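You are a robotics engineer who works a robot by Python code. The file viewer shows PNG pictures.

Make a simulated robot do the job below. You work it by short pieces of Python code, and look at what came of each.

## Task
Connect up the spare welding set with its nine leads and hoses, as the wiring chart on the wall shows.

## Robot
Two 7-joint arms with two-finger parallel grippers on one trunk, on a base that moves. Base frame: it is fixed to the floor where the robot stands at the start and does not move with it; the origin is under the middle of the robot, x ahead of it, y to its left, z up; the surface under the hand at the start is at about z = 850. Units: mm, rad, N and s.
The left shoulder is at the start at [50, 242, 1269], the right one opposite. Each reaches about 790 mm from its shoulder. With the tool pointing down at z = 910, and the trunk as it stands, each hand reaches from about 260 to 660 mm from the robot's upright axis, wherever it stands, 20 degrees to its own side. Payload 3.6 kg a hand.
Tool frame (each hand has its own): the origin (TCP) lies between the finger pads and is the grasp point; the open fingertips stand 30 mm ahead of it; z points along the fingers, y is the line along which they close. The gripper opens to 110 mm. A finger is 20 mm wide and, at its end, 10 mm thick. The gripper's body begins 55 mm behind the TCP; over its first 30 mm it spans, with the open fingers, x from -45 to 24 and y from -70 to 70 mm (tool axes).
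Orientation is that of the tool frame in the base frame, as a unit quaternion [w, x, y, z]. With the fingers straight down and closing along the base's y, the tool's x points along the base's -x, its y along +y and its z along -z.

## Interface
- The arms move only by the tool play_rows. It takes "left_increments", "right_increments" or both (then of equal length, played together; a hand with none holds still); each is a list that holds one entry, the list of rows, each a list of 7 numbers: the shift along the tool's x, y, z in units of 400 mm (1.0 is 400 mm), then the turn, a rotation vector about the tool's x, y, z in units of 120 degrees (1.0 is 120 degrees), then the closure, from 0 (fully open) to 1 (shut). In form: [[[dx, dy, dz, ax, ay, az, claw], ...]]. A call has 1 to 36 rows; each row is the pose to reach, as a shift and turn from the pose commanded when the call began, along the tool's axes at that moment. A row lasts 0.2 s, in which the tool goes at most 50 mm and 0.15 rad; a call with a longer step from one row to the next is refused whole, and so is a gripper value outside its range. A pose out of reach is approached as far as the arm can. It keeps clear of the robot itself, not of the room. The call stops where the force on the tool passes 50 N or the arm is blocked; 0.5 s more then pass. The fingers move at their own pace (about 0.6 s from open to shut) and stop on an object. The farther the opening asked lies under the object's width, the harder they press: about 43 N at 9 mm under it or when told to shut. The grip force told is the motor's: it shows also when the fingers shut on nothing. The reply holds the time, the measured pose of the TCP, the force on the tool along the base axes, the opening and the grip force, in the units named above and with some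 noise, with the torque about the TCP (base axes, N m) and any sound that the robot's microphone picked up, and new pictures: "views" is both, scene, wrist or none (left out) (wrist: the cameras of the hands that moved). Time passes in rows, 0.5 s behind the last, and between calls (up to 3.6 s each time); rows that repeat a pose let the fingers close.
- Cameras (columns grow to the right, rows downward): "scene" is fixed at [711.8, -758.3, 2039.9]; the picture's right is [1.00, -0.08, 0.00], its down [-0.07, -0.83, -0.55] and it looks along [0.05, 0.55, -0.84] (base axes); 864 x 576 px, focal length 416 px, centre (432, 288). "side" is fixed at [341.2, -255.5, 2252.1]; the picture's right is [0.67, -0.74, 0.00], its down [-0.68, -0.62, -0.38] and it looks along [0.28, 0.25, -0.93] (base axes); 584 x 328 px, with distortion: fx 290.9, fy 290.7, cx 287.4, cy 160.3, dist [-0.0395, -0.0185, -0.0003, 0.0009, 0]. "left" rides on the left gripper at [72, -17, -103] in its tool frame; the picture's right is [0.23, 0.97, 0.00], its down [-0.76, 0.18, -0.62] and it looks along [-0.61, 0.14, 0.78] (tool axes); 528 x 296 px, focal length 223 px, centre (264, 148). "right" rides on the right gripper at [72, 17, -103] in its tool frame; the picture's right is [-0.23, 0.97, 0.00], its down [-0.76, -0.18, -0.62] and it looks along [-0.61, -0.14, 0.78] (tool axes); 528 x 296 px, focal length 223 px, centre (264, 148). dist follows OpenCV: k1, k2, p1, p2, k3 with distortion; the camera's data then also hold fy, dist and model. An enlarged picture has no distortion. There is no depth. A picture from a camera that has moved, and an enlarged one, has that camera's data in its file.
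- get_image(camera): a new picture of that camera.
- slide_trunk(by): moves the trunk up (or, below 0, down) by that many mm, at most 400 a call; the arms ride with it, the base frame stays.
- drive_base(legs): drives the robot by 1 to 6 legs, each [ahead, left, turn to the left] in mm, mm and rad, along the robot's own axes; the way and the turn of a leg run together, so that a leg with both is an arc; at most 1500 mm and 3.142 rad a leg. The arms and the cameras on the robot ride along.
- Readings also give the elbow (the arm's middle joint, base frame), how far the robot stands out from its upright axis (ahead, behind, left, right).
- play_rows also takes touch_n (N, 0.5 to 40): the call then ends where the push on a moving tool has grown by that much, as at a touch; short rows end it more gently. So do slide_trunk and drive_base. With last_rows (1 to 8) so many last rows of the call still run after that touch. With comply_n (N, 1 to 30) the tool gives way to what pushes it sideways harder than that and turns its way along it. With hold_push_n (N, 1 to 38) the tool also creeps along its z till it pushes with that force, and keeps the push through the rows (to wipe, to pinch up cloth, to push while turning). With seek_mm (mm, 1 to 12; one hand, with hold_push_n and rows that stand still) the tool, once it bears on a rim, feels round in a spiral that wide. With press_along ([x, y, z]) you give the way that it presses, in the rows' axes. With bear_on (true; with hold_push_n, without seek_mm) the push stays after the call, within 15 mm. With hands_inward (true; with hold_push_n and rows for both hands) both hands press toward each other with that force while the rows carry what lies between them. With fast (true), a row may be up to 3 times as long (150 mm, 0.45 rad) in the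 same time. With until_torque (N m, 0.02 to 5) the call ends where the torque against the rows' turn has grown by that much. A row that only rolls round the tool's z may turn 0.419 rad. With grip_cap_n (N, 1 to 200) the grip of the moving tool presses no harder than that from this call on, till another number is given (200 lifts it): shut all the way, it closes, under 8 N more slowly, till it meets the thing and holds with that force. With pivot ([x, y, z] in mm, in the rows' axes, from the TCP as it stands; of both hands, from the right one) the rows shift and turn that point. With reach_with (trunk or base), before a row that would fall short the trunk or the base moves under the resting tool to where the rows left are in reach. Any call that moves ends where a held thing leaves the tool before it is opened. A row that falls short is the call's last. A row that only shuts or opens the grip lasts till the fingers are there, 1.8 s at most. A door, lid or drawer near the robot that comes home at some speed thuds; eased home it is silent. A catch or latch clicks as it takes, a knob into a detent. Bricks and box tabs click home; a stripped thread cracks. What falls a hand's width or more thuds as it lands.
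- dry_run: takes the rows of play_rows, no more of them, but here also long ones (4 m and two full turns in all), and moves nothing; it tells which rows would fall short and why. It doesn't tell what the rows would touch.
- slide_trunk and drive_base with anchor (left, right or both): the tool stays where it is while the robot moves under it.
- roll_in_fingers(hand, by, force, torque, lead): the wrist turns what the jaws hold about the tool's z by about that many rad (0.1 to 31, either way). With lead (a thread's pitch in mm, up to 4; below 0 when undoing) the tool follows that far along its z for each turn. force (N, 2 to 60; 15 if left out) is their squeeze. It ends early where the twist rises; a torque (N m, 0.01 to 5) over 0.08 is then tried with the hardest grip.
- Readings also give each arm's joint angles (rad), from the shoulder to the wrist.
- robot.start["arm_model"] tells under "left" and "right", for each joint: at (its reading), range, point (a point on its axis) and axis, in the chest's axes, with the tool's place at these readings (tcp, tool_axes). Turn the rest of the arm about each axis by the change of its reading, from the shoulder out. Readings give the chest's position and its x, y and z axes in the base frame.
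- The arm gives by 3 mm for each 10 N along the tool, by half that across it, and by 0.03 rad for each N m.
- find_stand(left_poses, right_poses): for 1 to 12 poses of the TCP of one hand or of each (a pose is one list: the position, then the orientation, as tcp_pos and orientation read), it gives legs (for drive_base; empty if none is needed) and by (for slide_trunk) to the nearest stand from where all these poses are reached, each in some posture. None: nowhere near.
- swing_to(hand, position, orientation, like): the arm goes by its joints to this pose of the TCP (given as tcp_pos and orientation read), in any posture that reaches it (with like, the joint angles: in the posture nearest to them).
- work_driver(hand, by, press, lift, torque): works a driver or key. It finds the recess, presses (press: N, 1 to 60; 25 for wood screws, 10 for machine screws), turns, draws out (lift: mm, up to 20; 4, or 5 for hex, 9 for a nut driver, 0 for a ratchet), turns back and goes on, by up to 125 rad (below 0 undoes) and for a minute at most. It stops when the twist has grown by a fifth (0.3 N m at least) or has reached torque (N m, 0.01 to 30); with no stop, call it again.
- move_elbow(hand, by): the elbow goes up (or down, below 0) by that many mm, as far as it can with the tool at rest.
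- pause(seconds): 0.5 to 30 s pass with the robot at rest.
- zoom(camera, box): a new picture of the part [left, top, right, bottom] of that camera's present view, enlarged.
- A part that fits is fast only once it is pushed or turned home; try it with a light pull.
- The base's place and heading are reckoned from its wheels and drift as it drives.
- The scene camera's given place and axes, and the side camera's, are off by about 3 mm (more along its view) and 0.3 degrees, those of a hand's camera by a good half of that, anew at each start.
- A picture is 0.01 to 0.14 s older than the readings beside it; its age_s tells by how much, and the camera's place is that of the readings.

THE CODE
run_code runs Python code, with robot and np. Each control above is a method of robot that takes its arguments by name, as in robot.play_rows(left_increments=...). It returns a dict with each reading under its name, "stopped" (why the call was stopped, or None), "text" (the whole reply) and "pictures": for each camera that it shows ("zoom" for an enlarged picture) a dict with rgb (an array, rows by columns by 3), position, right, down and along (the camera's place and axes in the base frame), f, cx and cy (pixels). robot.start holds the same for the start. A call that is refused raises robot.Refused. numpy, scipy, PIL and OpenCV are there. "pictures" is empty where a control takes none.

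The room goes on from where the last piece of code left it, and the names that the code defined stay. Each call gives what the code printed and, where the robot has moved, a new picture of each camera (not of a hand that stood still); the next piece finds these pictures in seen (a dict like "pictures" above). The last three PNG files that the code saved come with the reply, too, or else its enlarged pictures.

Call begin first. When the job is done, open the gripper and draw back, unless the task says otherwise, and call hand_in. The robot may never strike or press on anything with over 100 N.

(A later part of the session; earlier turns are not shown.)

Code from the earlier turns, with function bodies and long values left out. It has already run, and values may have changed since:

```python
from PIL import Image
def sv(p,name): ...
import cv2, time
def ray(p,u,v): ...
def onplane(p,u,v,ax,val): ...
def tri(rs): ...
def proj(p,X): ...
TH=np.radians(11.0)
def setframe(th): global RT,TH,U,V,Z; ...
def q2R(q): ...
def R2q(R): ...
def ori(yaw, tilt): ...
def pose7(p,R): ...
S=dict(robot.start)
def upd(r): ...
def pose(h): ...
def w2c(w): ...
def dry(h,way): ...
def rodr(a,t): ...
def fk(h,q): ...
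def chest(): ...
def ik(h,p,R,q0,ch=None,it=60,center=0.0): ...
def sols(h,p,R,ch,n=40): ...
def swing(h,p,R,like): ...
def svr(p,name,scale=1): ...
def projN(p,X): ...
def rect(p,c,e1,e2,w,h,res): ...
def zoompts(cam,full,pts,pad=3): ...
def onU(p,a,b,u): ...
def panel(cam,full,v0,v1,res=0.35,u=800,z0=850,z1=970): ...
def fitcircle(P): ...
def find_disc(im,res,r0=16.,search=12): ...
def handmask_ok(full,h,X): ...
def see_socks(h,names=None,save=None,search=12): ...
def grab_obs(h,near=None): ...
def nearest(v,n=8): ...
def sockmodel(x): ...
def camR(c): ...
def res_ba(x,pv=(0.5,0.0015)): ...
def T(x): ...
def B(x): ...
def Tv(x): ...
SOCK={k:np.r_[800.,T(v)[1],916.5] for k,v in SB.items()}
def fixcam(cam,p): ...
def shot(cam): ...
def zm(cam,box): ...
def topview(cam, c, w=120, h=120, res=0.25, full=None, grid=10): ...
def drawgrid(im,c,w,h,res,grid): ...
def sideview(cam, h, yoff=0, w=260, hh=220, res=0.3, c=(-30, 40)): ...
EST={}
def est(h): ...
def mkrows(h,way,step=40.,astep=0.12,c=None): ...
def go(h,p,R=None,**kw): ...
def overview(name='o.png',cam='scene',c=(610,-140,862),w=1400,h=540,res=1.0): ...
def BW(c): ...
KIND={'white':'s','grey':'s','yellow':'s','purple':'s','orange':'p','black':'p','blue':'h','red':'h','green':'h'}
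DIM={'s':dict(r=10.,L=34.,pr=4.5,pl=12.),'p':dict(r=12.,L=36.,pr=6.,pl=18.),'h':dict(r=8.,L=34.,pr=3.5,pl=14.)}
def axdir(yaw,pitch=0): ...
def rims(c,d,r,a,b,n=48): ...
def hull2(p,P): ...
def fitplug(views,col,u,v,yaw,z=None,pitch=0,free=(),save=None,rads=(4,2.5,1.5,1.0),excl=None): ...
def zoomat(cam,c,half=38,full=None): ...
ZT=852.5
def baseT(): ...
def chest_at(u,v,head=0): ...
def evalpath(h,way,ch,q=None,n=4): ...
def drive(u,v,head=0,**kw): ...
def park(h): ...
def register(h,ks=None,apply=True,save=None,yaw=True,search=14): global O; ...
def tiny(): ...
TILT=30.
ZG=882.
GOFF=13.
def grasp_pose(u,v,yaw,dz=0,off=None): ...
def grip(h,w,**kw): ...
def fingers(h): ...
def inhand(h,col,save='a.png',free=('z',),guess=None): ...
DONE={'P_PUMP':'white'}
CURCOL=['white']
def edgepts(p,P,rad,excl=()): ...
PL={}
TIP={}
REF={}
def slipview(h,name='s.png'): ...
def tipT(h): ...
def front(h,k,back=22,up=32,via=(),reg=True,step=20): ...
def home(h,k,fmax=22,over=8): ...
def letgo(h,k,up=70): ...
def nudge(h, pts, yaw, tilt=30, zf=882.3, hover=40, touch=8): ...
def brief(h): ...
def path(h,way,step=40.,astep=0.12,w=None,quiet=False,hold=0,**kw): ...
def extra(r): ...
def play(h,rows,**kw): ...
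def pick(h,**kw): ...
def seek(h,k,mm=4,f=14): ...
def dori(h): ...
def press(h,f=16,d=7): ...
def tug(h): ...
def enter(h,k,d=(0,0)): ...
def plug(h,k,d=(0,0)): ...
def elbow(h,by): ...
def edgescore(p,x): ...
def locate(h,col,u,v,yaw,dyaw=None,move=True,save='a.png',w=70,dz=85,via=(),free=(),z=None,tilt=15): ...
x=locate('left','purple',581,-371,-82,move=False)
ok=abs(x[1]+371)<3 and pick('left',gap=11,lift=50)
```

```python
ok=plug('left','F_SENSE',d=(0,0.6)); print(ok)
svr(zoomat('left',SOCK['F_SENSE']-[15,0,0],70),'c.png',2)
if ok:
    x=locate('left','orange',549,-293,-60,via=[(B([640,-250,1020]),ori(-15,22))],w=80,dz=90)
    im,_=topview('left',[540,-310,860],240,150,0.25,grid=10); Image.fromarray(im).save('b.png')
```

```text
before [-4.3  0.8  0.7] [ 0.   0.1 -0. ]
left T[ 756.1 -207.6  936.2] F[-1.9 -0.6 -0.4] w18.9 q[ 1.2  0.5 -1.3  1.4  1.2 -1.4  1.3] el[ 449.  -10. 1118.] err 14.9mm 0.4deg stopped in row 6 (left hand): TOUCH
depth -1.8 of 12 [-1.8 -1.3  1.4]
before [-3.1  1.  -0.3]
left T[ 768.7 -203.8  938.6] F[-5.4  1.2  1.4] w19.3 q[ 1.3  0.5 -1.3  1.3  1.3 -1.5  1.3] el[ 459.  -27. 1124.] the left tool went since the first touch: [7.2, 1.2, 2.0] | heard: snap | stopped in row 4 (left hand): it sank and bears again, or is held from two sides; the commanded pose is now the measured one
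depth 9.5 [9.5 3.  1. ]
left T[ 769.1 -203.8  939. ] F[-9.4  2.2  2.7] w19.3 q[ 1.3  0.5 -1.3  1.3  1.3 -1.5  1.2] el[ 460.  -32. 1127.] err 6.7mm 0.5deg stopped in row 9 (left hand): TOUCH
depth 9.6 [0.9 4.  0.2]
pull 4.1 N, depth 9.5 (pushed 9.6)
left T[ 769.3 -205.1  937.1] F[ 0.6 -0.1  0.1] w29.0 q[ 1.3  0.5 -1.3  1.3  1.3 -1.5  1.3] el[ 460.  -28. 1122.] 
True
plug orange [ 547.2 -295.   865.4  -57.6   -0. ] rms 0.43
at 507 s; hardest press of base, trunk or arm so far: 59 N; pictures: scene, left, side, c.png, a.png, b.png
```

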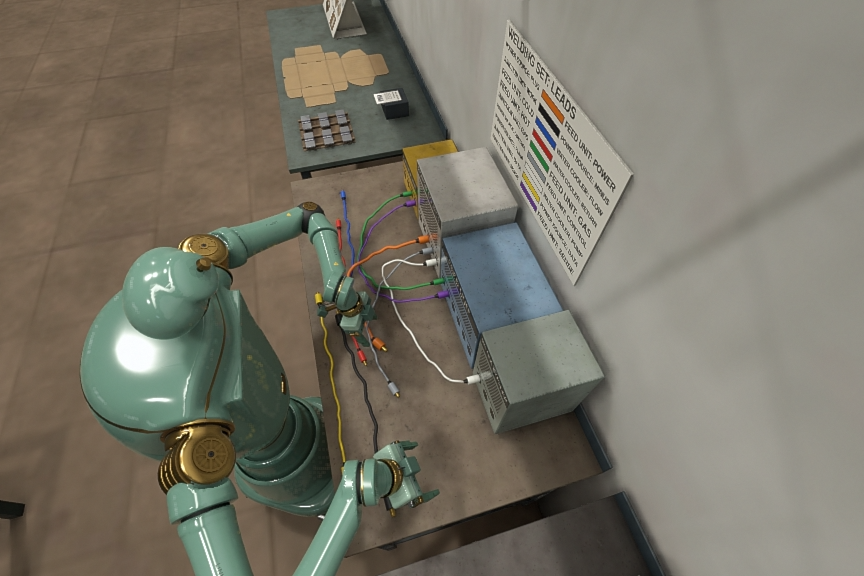

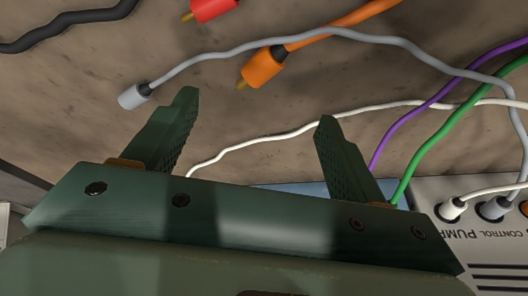

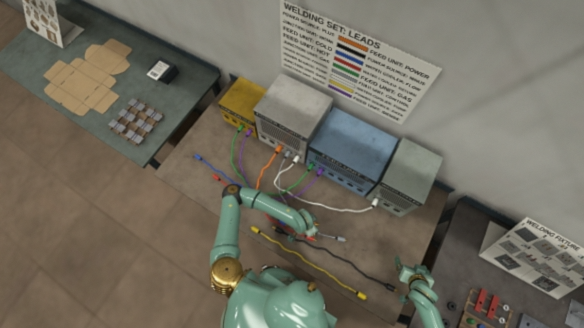

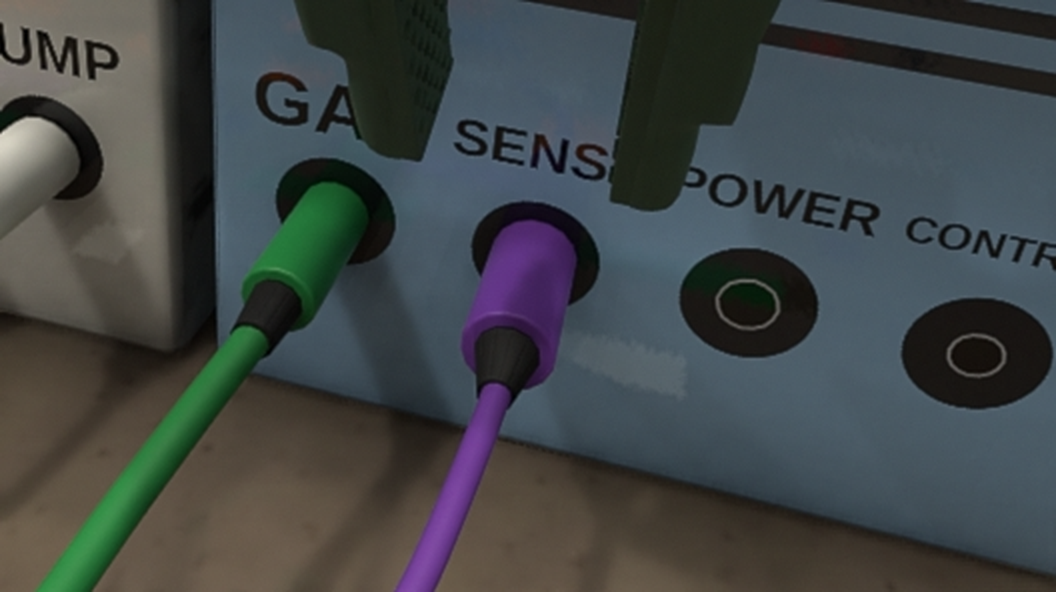

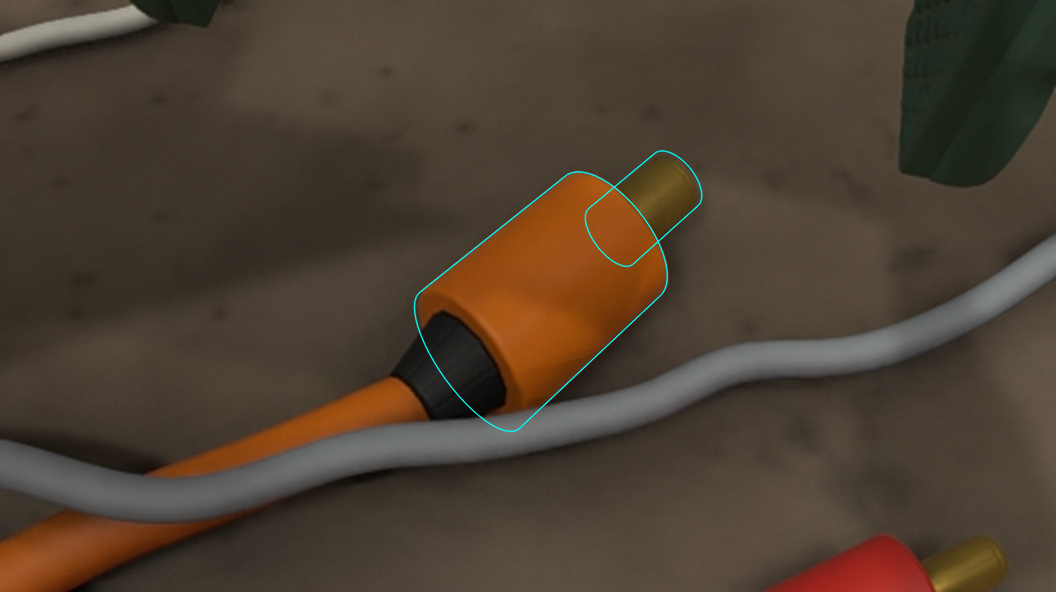

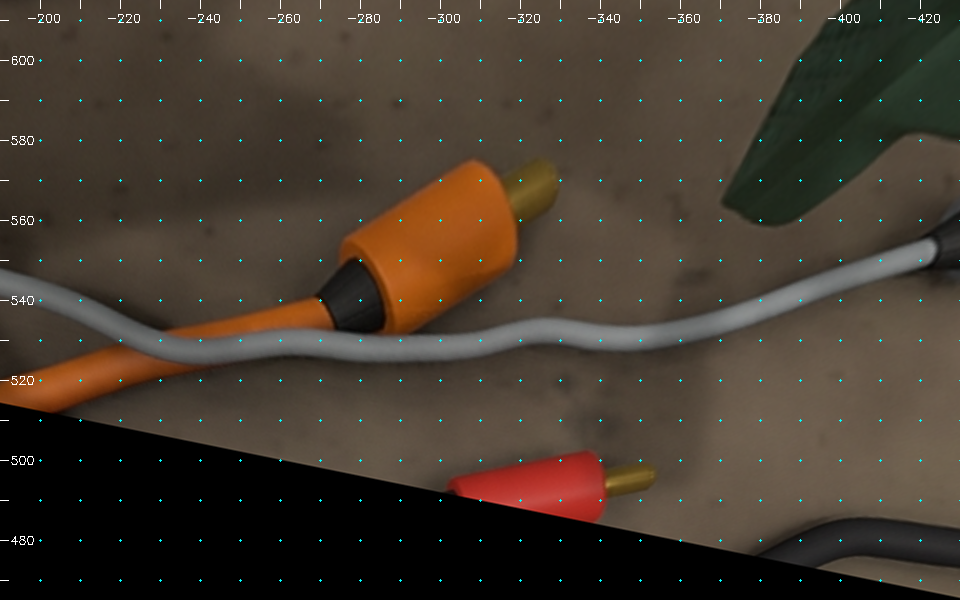

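```python
x=locate('left','grey',558,-449,-70,w=80,dz=90)
im,_=topview('left',[550,-440,860],200,130,0.25,grid=10); Image.fromarray(im).save('b.png')
```

```text
plug grey [ 560.4 -444.6  863.   -70.9   -0. ] rms 0.61
at 508 s; hardest press of base, trunk or arm so far: 59 N; pictures: scene, left, side, a.png, b.png
```

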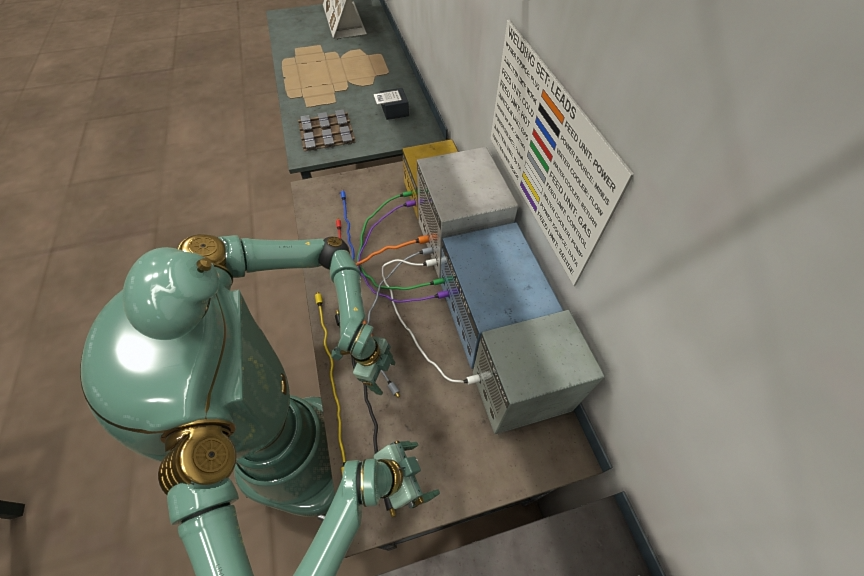

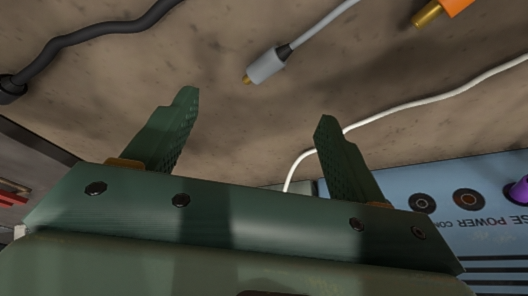

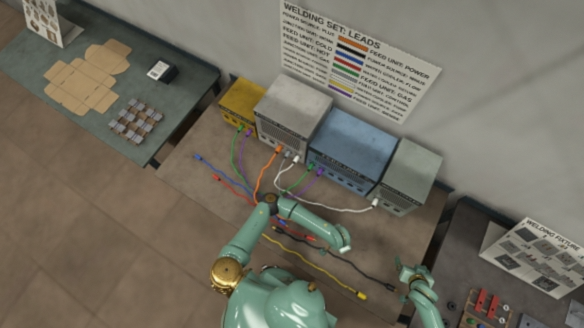

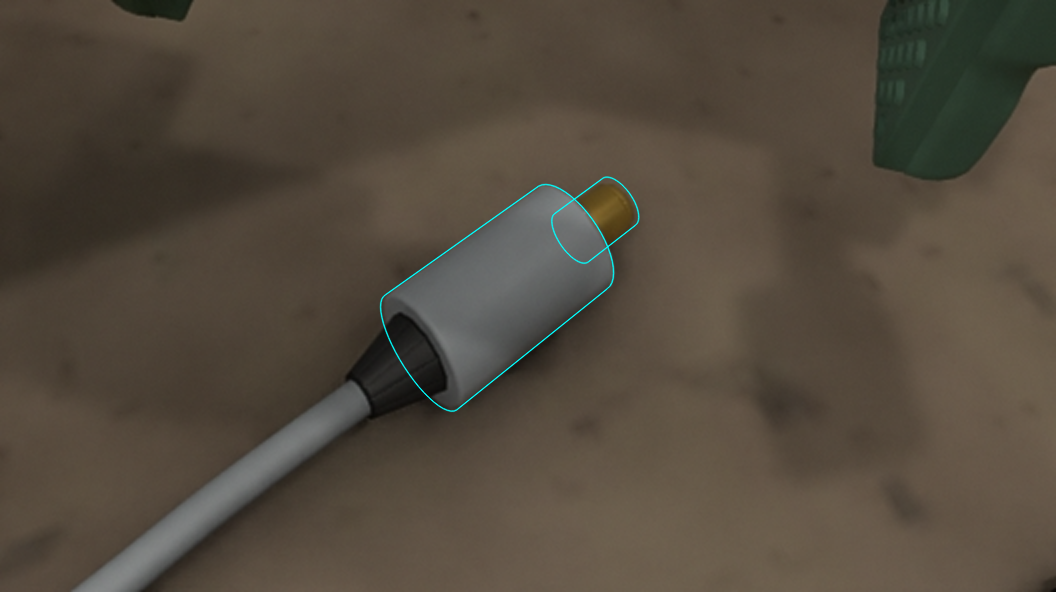

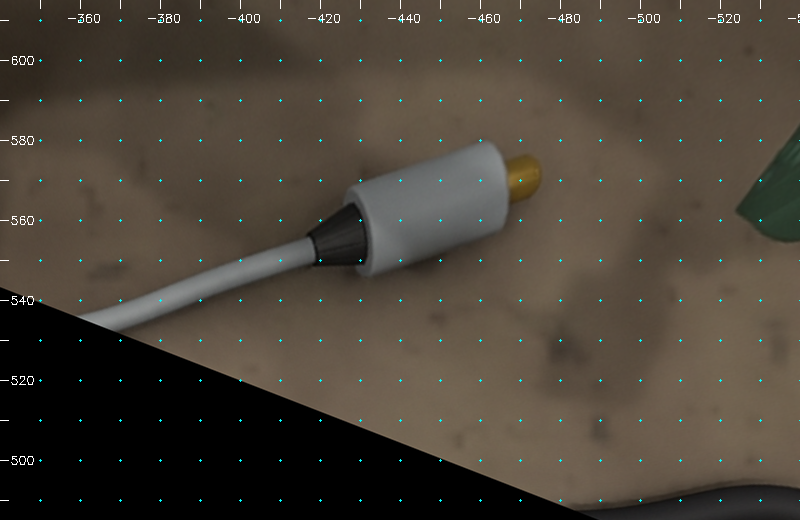

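```python
ok=pick('left',gap=11,lift=50)
if ok:
    front('left','F_CONTROL',via=[(B([565,-425,1010]),ori(-70,30)),(B([690,-440,1010]),ori(-60,30)),(B([725,-380,985]),ori(-20,30))],up=36,step=16); print(brief('left'))
    slipview('left'); overview('b.png',w=1401)
```

```text
left T[ 556.4 -432.8  881.1] F[ 0.2 -0.6  0.8] w32.2 q[ 1.   0.3 -1.4  1.7  1.3 -1.3  0.4] el[ 432.  -65. 1046.] err 3.2mm 0.3deg stopped in row 9 (left hand): TOUCH
left T[ 556.3 -431.8  882.5] F[-0.7  0.5 -0.7] w19.2 q[ 1.   0.3 -1.4  1.7  1.3 -1.3  0.5] el[ 430.  -71. 1049.] 
touch z 881.1 tip [ 42.5   0.  -18.8]
register left n=3 du 0.10 dv 1.68 dyaw 0.07 dz 0.84 rms 0.25
left T[ 736.1 -310.2  969.6] F[ 0.3 -0.8  0. ] w19.5 q[ 1.3  0.3 -1.3  1.4  1.2 -1.7  1.6] el[ 472.  -74. 1122.]
at 523 s; hardest press of base, trunk or arm so far: 59 N; pictures: scene, left, side, s.png, b.png
```

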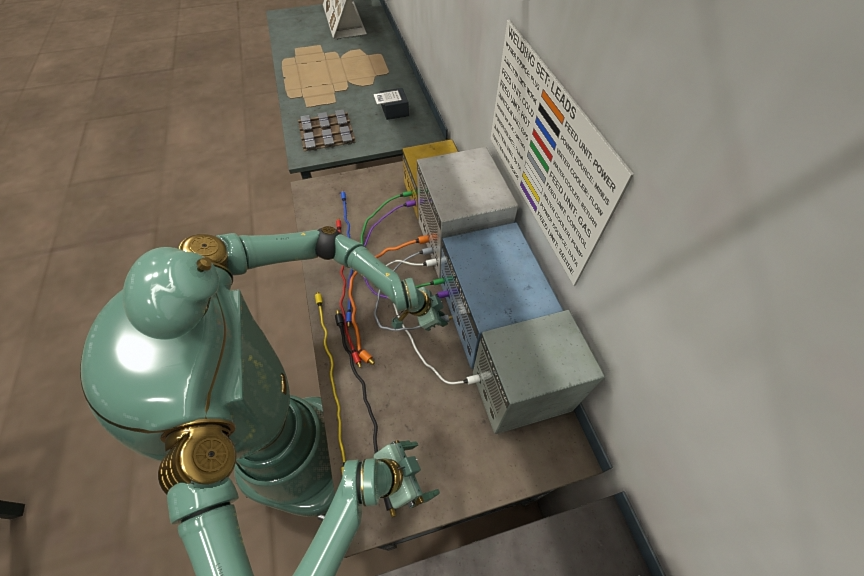

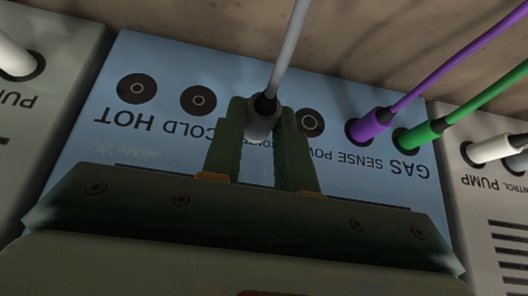

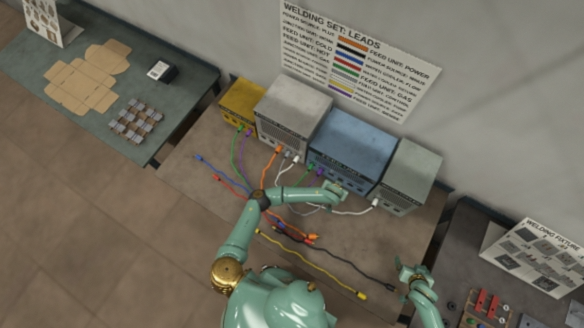

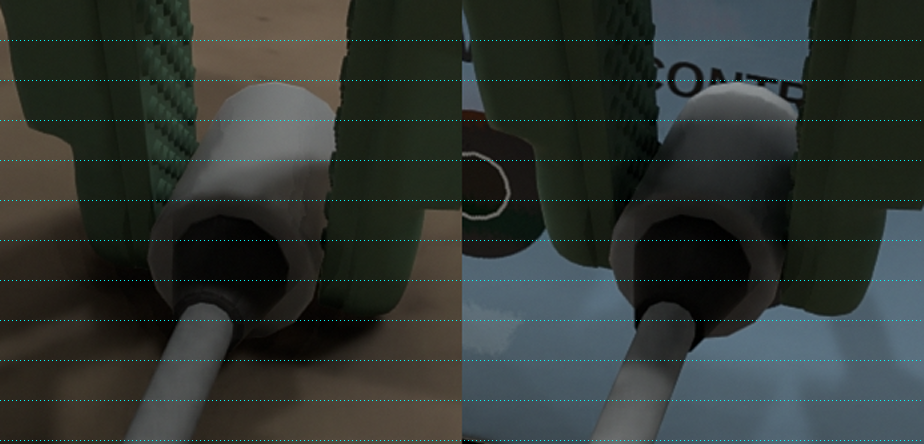

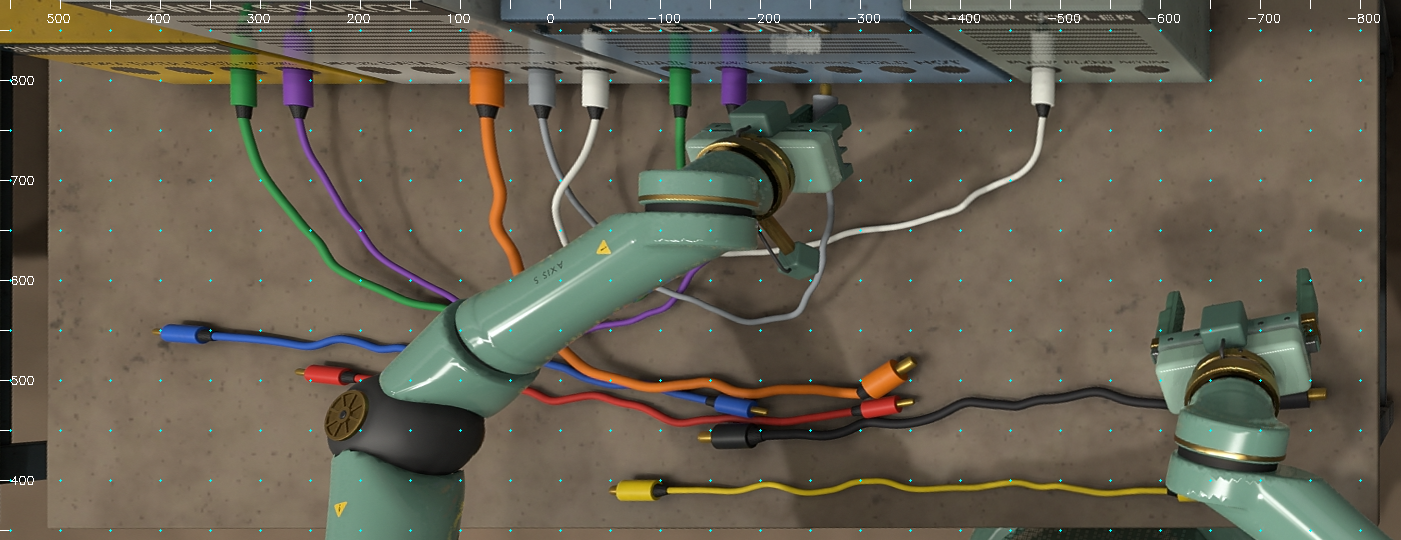

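```python
ok=plug('left','F_CONTROL',d=(0.6,0.7)); print(ok)
svr(zoomat('left',SOCK['F_CONTROL']-[15,0,0],70),'c.png',2)
if ok:
    go('left',B([620,-290,1030]),ori(-20,20),quiet=True); elbow('left',60)
    x=locate('left','orange',501,-325,-55,w=90,dz=100,dyaw=0,tilt=5)
    im,_=topview('left',[490,-320,862],240,150,0.25,grid=10); Image.fromarray(im).save('b.png'); print(brief('left'))
```

```text
before [-3.6 -1.3 -0.2] [-0.1  0.2 -0. ]
left T[ 764.  -310.4  935.7] F[-1.2  1.1  0.9] w19.4 q[ 1.3  0.2 -1.3  1.2  1.2 -1.5  1.4] el[ 474.  -99. 1112.] err 6.6mm 0.3deg stopped in row 13 (left hand): TOUCH
depth 6.4 of 12 [ 6.4 -0.1  0.2]
left T[ 768.5 -309.5  936.4] F[-8.5  3.6  3.8] w19.4 q[ 1.3  0.2 -1.3  1.2  1.1 -1.5  1.4] el[ 476. -103. 1112.] err 9.1mm 0.3deg heard: snap | stopped in row 17 (left hand): TOUCH
depth 10.9 of 12
pull 7.8 N, depth 10.8 (pushed 10.9)
left T[ 769.  -310.   935.8] F[-0.2 -0.5 -0.7] w29.5 q[ 1.3  0.2 -1.3  1.2  1.1 -1.5  1.4] el[ 475.  -98. 1111.] 
True
left T[ 620.4 -291.  1028.5] F[ 0.7 -0.1 -0.5] w29.5 q[ 1.6  0.6 -1.5  1.9  1.7 -1.7  1.5] el[ 462.    2. 1202.] 
plug orange [ 499.9 -326.5  865.4  -57.5   -0. ] rms 0.51
left T[ 487.3 -305.   980.4] F[-0.   0.5  0.2] w89.3 q[ 1.5  0.6 -1.6  2.2  1.9 -1.8  1.2] el[ 462.   -5. 1186.]
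at 545 s; hardest press of base, trunk or arm so far: 59 N; pictures: scene, left, side, c.png, a.png, b.png
```

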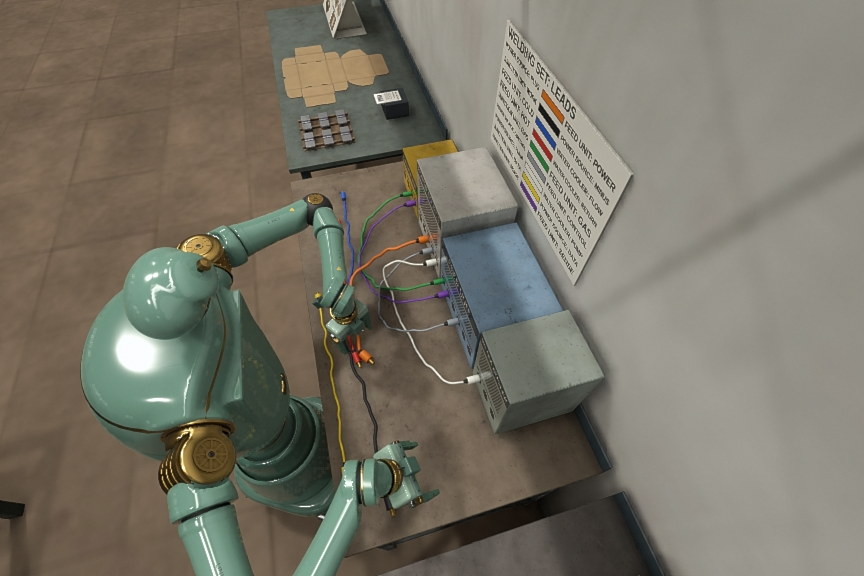

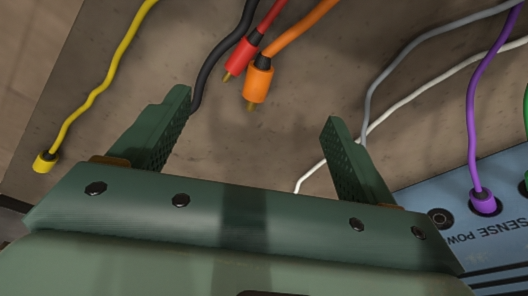

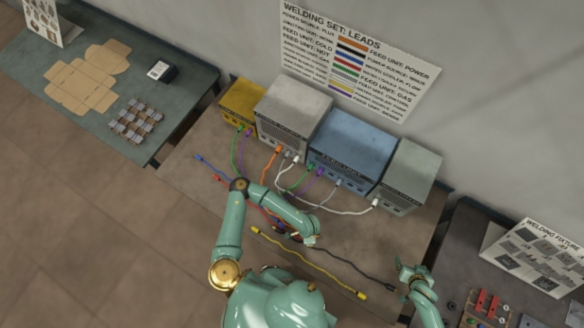

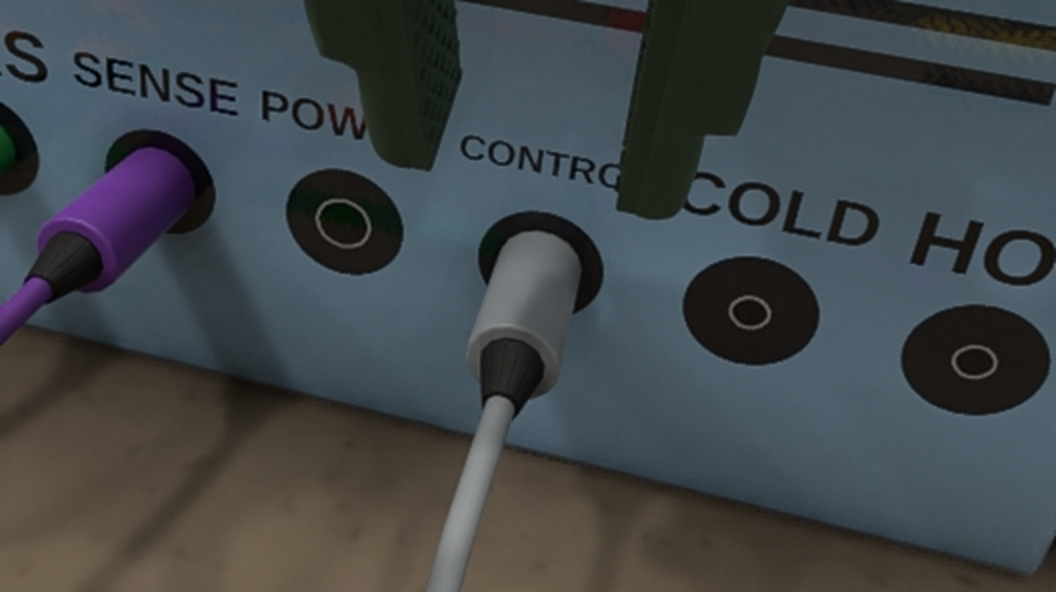

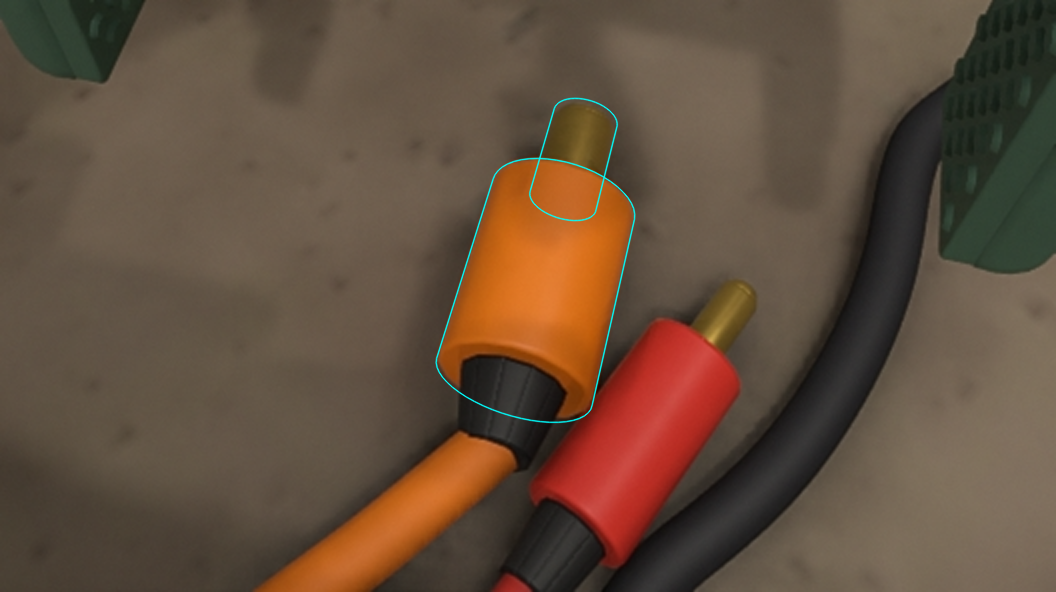

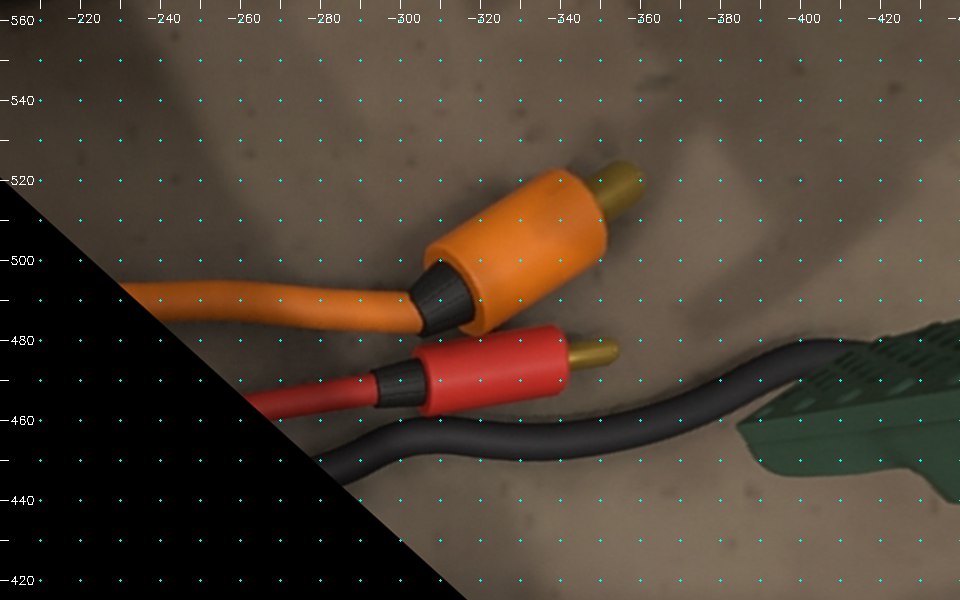

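```python
def pick(h,gyaw=None,gap=11,lift=45,off=None,slide=0,side=0):
    col,x=PL[h]; D=DIM[KIND[col]]; u,v,zp,yaw=x[:4]; gy=yaw if gyaw is None else gyaw
    w=2*D['r']+gap+abs(np.sin(np.radians(gy-yaw)))*20
    off=(GOFF if D['r']>10 else 12.) if off is None else off; sl=axdir(gy)*slide+axdir(gy+90)*side
    p,Rg=grasp_pose(u,v,gy,42,off); r=go(h,p+sl,Rg,w=w,step=22,astep=0.1,quiet=True)
    if r['stopped'] or r['err']>5: print('NOT at hover'); return False
    p,Rg=grasp_pose(u,v,gy,9,off); r=go(h,p+sl,Rg,step=5,touch_n=4,quiet=True)
    if r['stopped']: print('early touch'); return False
    p,Rg=grasp_pose(u,v,gy,-4,off); r=go(h,p+sl,Rg,step=1.6,touch_n=3,quiet=True)
    zt=T(pose(h)[0])[2]
    if zt>ZG+1.5: print('early touch',zt); return False
    p[2]=zt+1.0; go(h,p+sl,Rg,step=2,quiet=True)
    if slide or side:
        r=go(h,p+Z*0.5,Rg,step=2.5,touch_n=9,quiet=True)
        if r['stopped']: print('slide stopped'); return False
        CURCOL[0]=col; vw=zoomat(h,[u,v,zp],36); x2,e=fitplug([vw],col,u,v,yaw,rads=(5,3,2),excl=fingers(h),save='c.png'); print('after slide',x2[:4].round(1))
        if abs((x2[:3]-x[:3])@Tv(axdir(gy)))>5: print('plug moved'); PL[h]=(col,x2); return False
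    grip(h,0)
    pp,RR=pose(h); zc_=ZT+D['r']-(T(pp)[2]-zt)-880.7+0.3; zn=D['r']-29.3
    along=(B([u,v,zp])-pp)@axdir(gy)
    TIP[h]=np.array([along+D['L']/2+D['pl'],0,zn+0.4*(zc_-zn)]); print('touch z %.1f tip'%zt,TIP[h].round(1))
    if abs(S[h+'_grip_width']-(2*D['r']-1.6))>1.6: print('ODD grip width'); return False
    REF[h]=zm(h,[205,70,325,160]) 
    if lift: go(h,pp+Z*lift,Rg,step=10,quiet=True)
    return True
ok=pick('left',gap=9,lift=50,slide=32)
if ok: slipview('left')
```

```text
left T[ 510.  -342.5  882.1] F[0.  0.6 1.7] w34.3 q[ 1.1  0.6 -1.5  2.1  1.1 -1.3  0.9] el[ 407.   19. 1080.] err 4.1mm 0.1deg stopped in row 9 (left hand): TOUCH
after slide [ 495.2 -327.3  865.4  -56.3]
left T[ 491.4 -315.7  881.8] F[-0.1 -1.4 -0.1] w24.3 q[ 1.   0.7 -1.5  2.2  1.  -1.2  0.9] el[ 388.   48. 1080.] 
touch z 882.1 tip [ 48.7   0.  -15.7]
at 556 s; hardest press of base, trunk or arm so far: 59 N; pictures: scene, left, side, c.png, s.png
```

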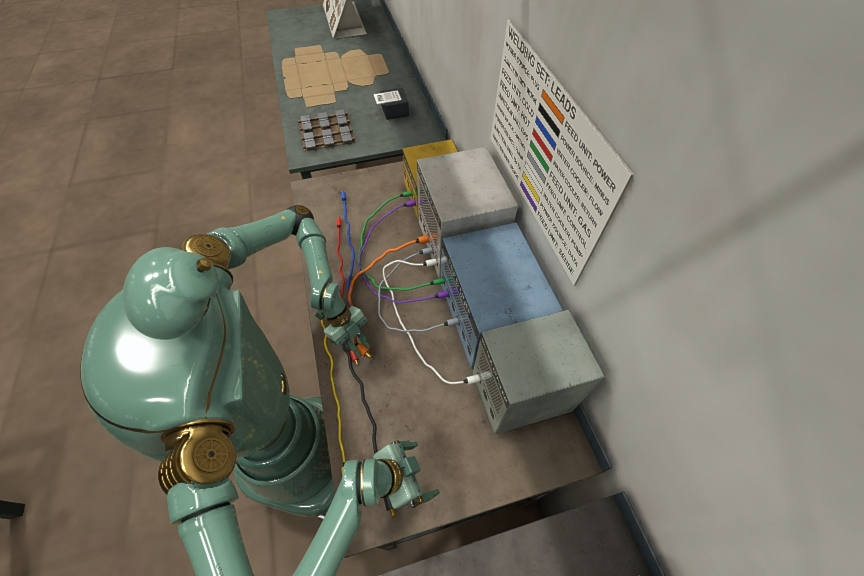

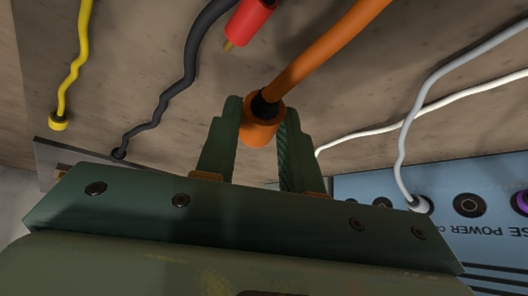

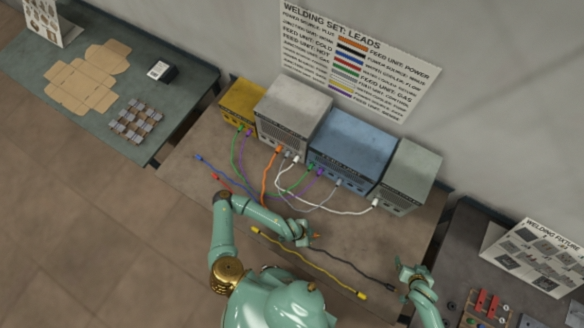

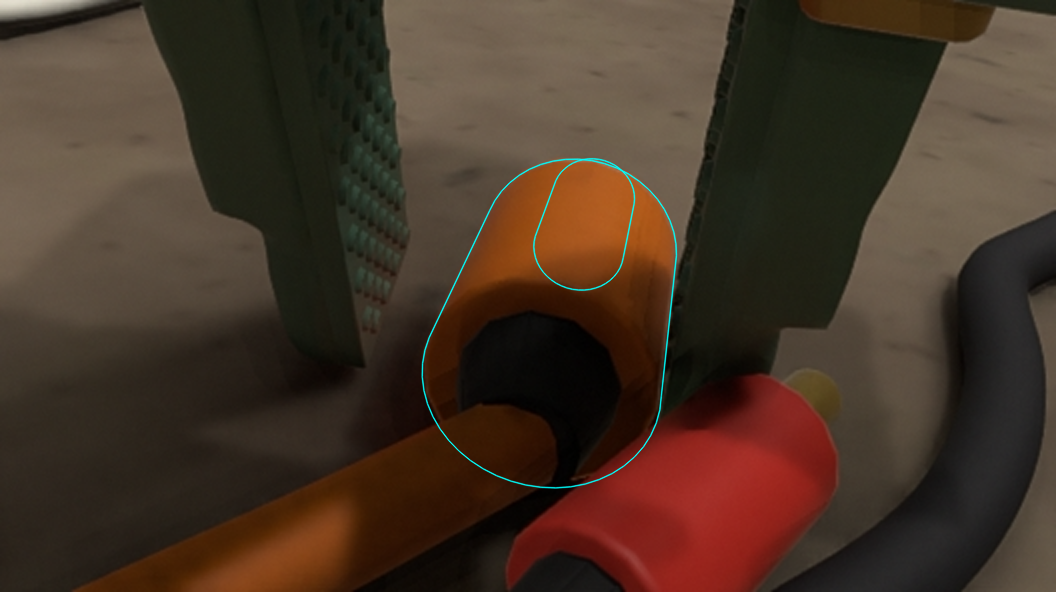

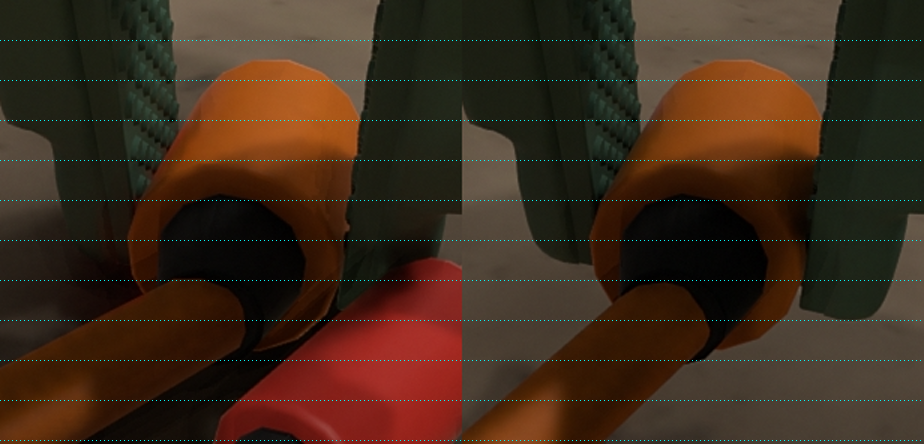

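```python
TIP['left']=np.array([47.,0,-16.2])
front('left','F_POWER',via=[(B([560,-320,1000]),ori(-45,30)),(B([680,-290,1000]),ori(-15,30))],up=40,step=16); print(brief('left'))
slipview('left'); overview('b.png',w=1401);
```

```text
register left n=3 du -13.21 dv 4.94 dyaw 4.75 dz 4.02 rms 4.75
left T[ 751.4 -259.2  972. ] F[-0.4 -0.1 -0.2] w24.3 q[ 1.4  0.5 -1.4  1.5  1.3 -1.6  1.6] el[ 504.   -2. 1141.]
at 560 s; hardest press of base, trunk or arm so far: 59 N; pictures: scene, left, side, s.png, b.png
```

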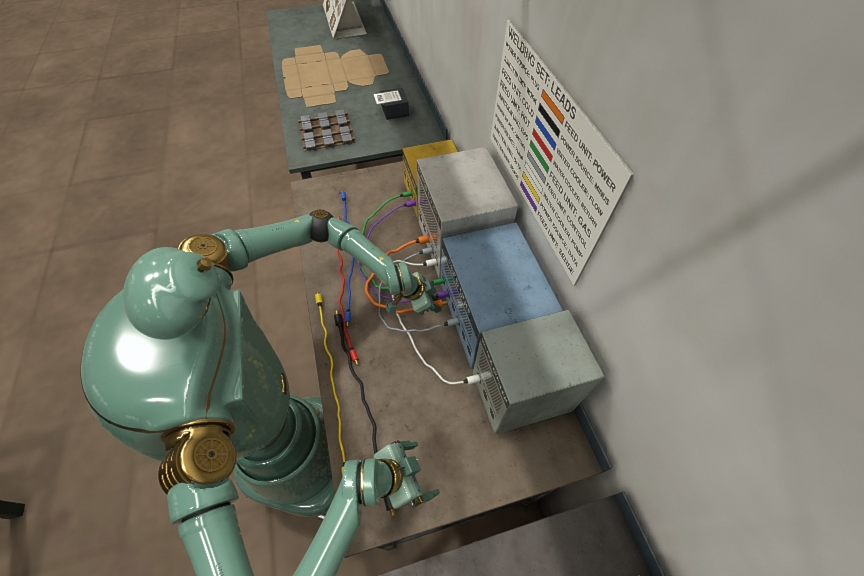

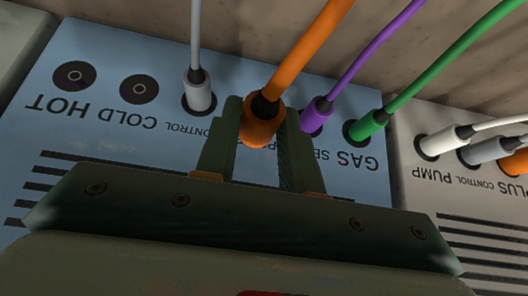

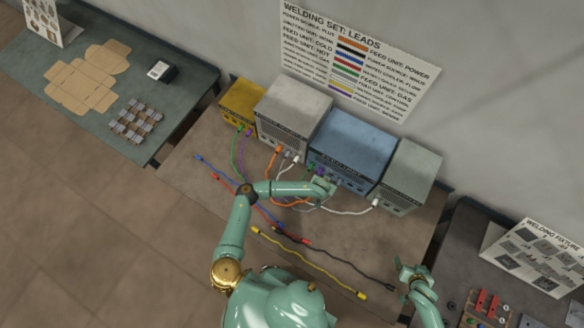

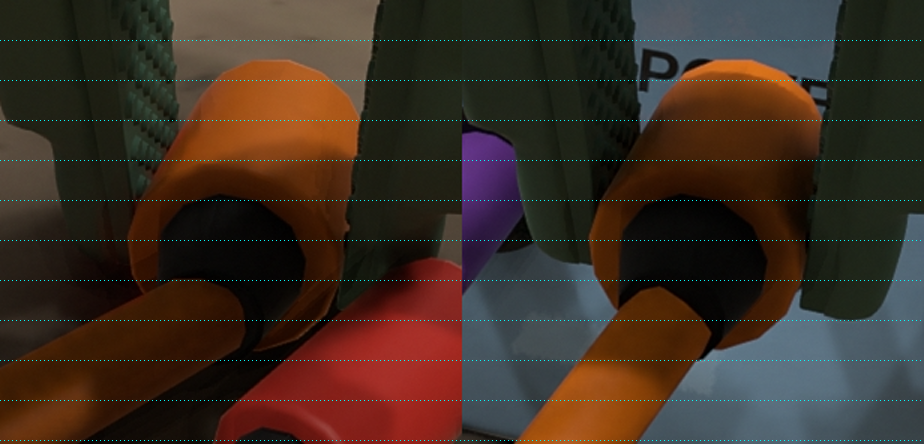

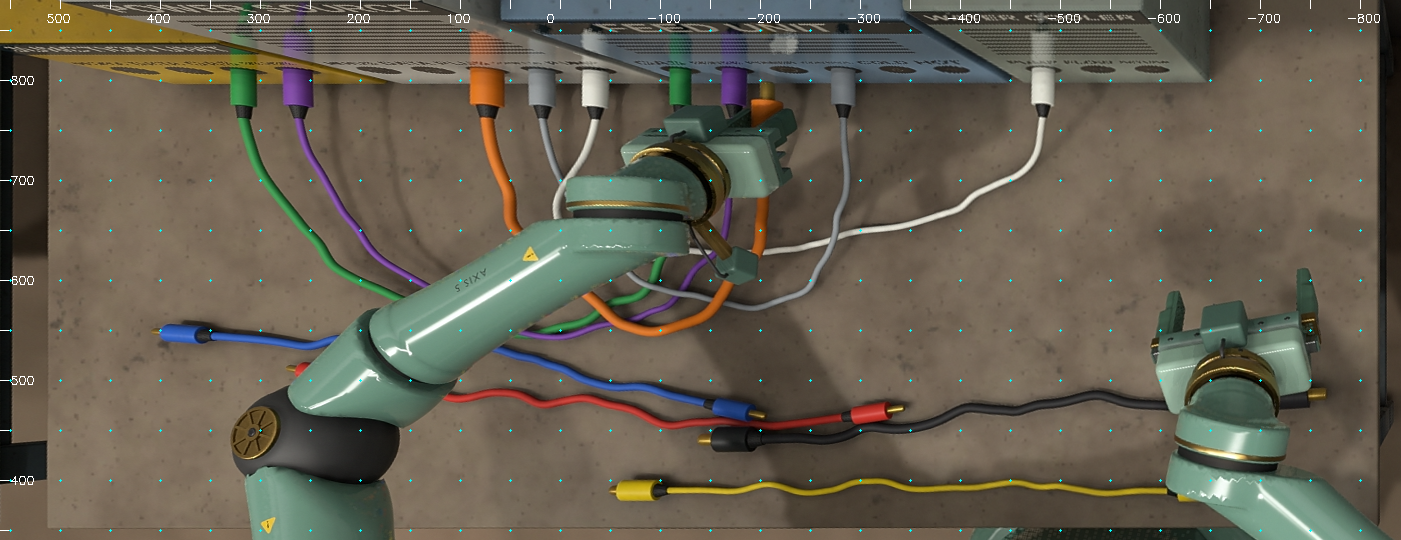

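```python
vm=np.mean([SOCK[k][1] for k in('F_POWER','F_COLD','F_HOT')])
Xc=B([800,vm,0]); setframe(TH-np.radians(4.75)); O=Xc-(U*-13.21+V*4.94)-RT@np.array([800,vm,0])
print(brief('left'))
_reg=register
def register(h,ks=None,search=14,lim=None,**kw):
    global O
    th0,O0=TH,O.copy(); x=_reg(h,ks,search=search,**kw)
    if x is not None and (abs(x[2])>0.02 or abs(x[3])>3 or abs(x[0])>(lim or search*0.6) or abs(x[1])>(lim or search)):
        print('REJECTED'); setframe(th0); O=O0; return None
    return x
def front(h,k,back=22,up=36,via=(),reg=True,step=16):
    path(h,list(via)+[(B(SOCK[k]-TIP[h]+[-back,0,up]),ori(0,TILT))],step=step,astep=0.09,quiet=True)
    if reg: register(h,[n for n in nearest(SOCK[k][1],8) if n not in DONE and n!=k])
register('left',['F_COLD','F_HOT'],save='a.png',yaw=False)
print(brief('left'))
```

```text
left T[ 731.2 -258.5  972. ] F[-0.4 -0.1 -0.2] w24.3 q[ 1.4  0.5 -1.4  1.5  1.3 -1.6  1.6] el[ 464.  -23. 1141.]
register left n=2 du -0.10 dv -0.70 dyaw 0.00 dz -0.39 rms 0.17
left T[ 731.3 -257.8  972. ] F[-0.4 -0.1 -0.2] w24.3 q[ 1.4  0.5 -1.4  1.5  1.3 -1.6  1.6] el[ 464.  -22. 1141.]
at 560 s; hardest press of base, trunk or arm so far: 59 N; pictures: a.png
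```

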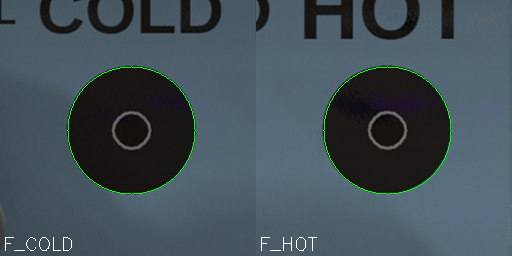

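```python
ok=plug('left','F_POWER',d=(0.4,0.6)); print(ok)
svr(zoomat('left',SOCK['F_POWER']-[15,0,0],70),'c.png',2)
if ok:
    park('left'); overview('b.png',w=1401)
```

```text
before [-3.7 -0.6  0.8] [-0.2 -0.1 -0.1]
left T[ 758.  -257.1  933.3] F[-0.1  2.8  2. ] w24.3 q[ 1.3  0.4 -1.4  1.3  1.2 -1.4  1.4] el[ 464.  -45. 1128.] err 14.0mm 0.4deg stopped in row 11 (left hand): TOUCH
depth 5.1 of 18 [5.1 1.1 0.9]
left T[ 770.6 -257.9  935.3] F[-7.4  5.4  3.7] w24.3 q[ 1.3  0.4 -1.4  1.2  1.2 -1.4  1.4] el[ 469.  -59. 1130.] err 8.8mm 0.7deg heard: snap | stopped in row 27 (left hand): TOUCH
depth 17.4 of 18
pull 5.7 N, depth 17.4 (pushed 17.4)
left T[ 770.2 -256.5  935.2] F[-0.6 -0.5  0.8] w33.6 q[ 1.3  0.4 -1.4  1.3  1.2 -1.4  1.4] el[ 472.  -57. 1130.] 
True
at 582 s; hardest press of base, trunk or arm so far: 59 N; pictures: scene, left, side, c.png, b.png
```

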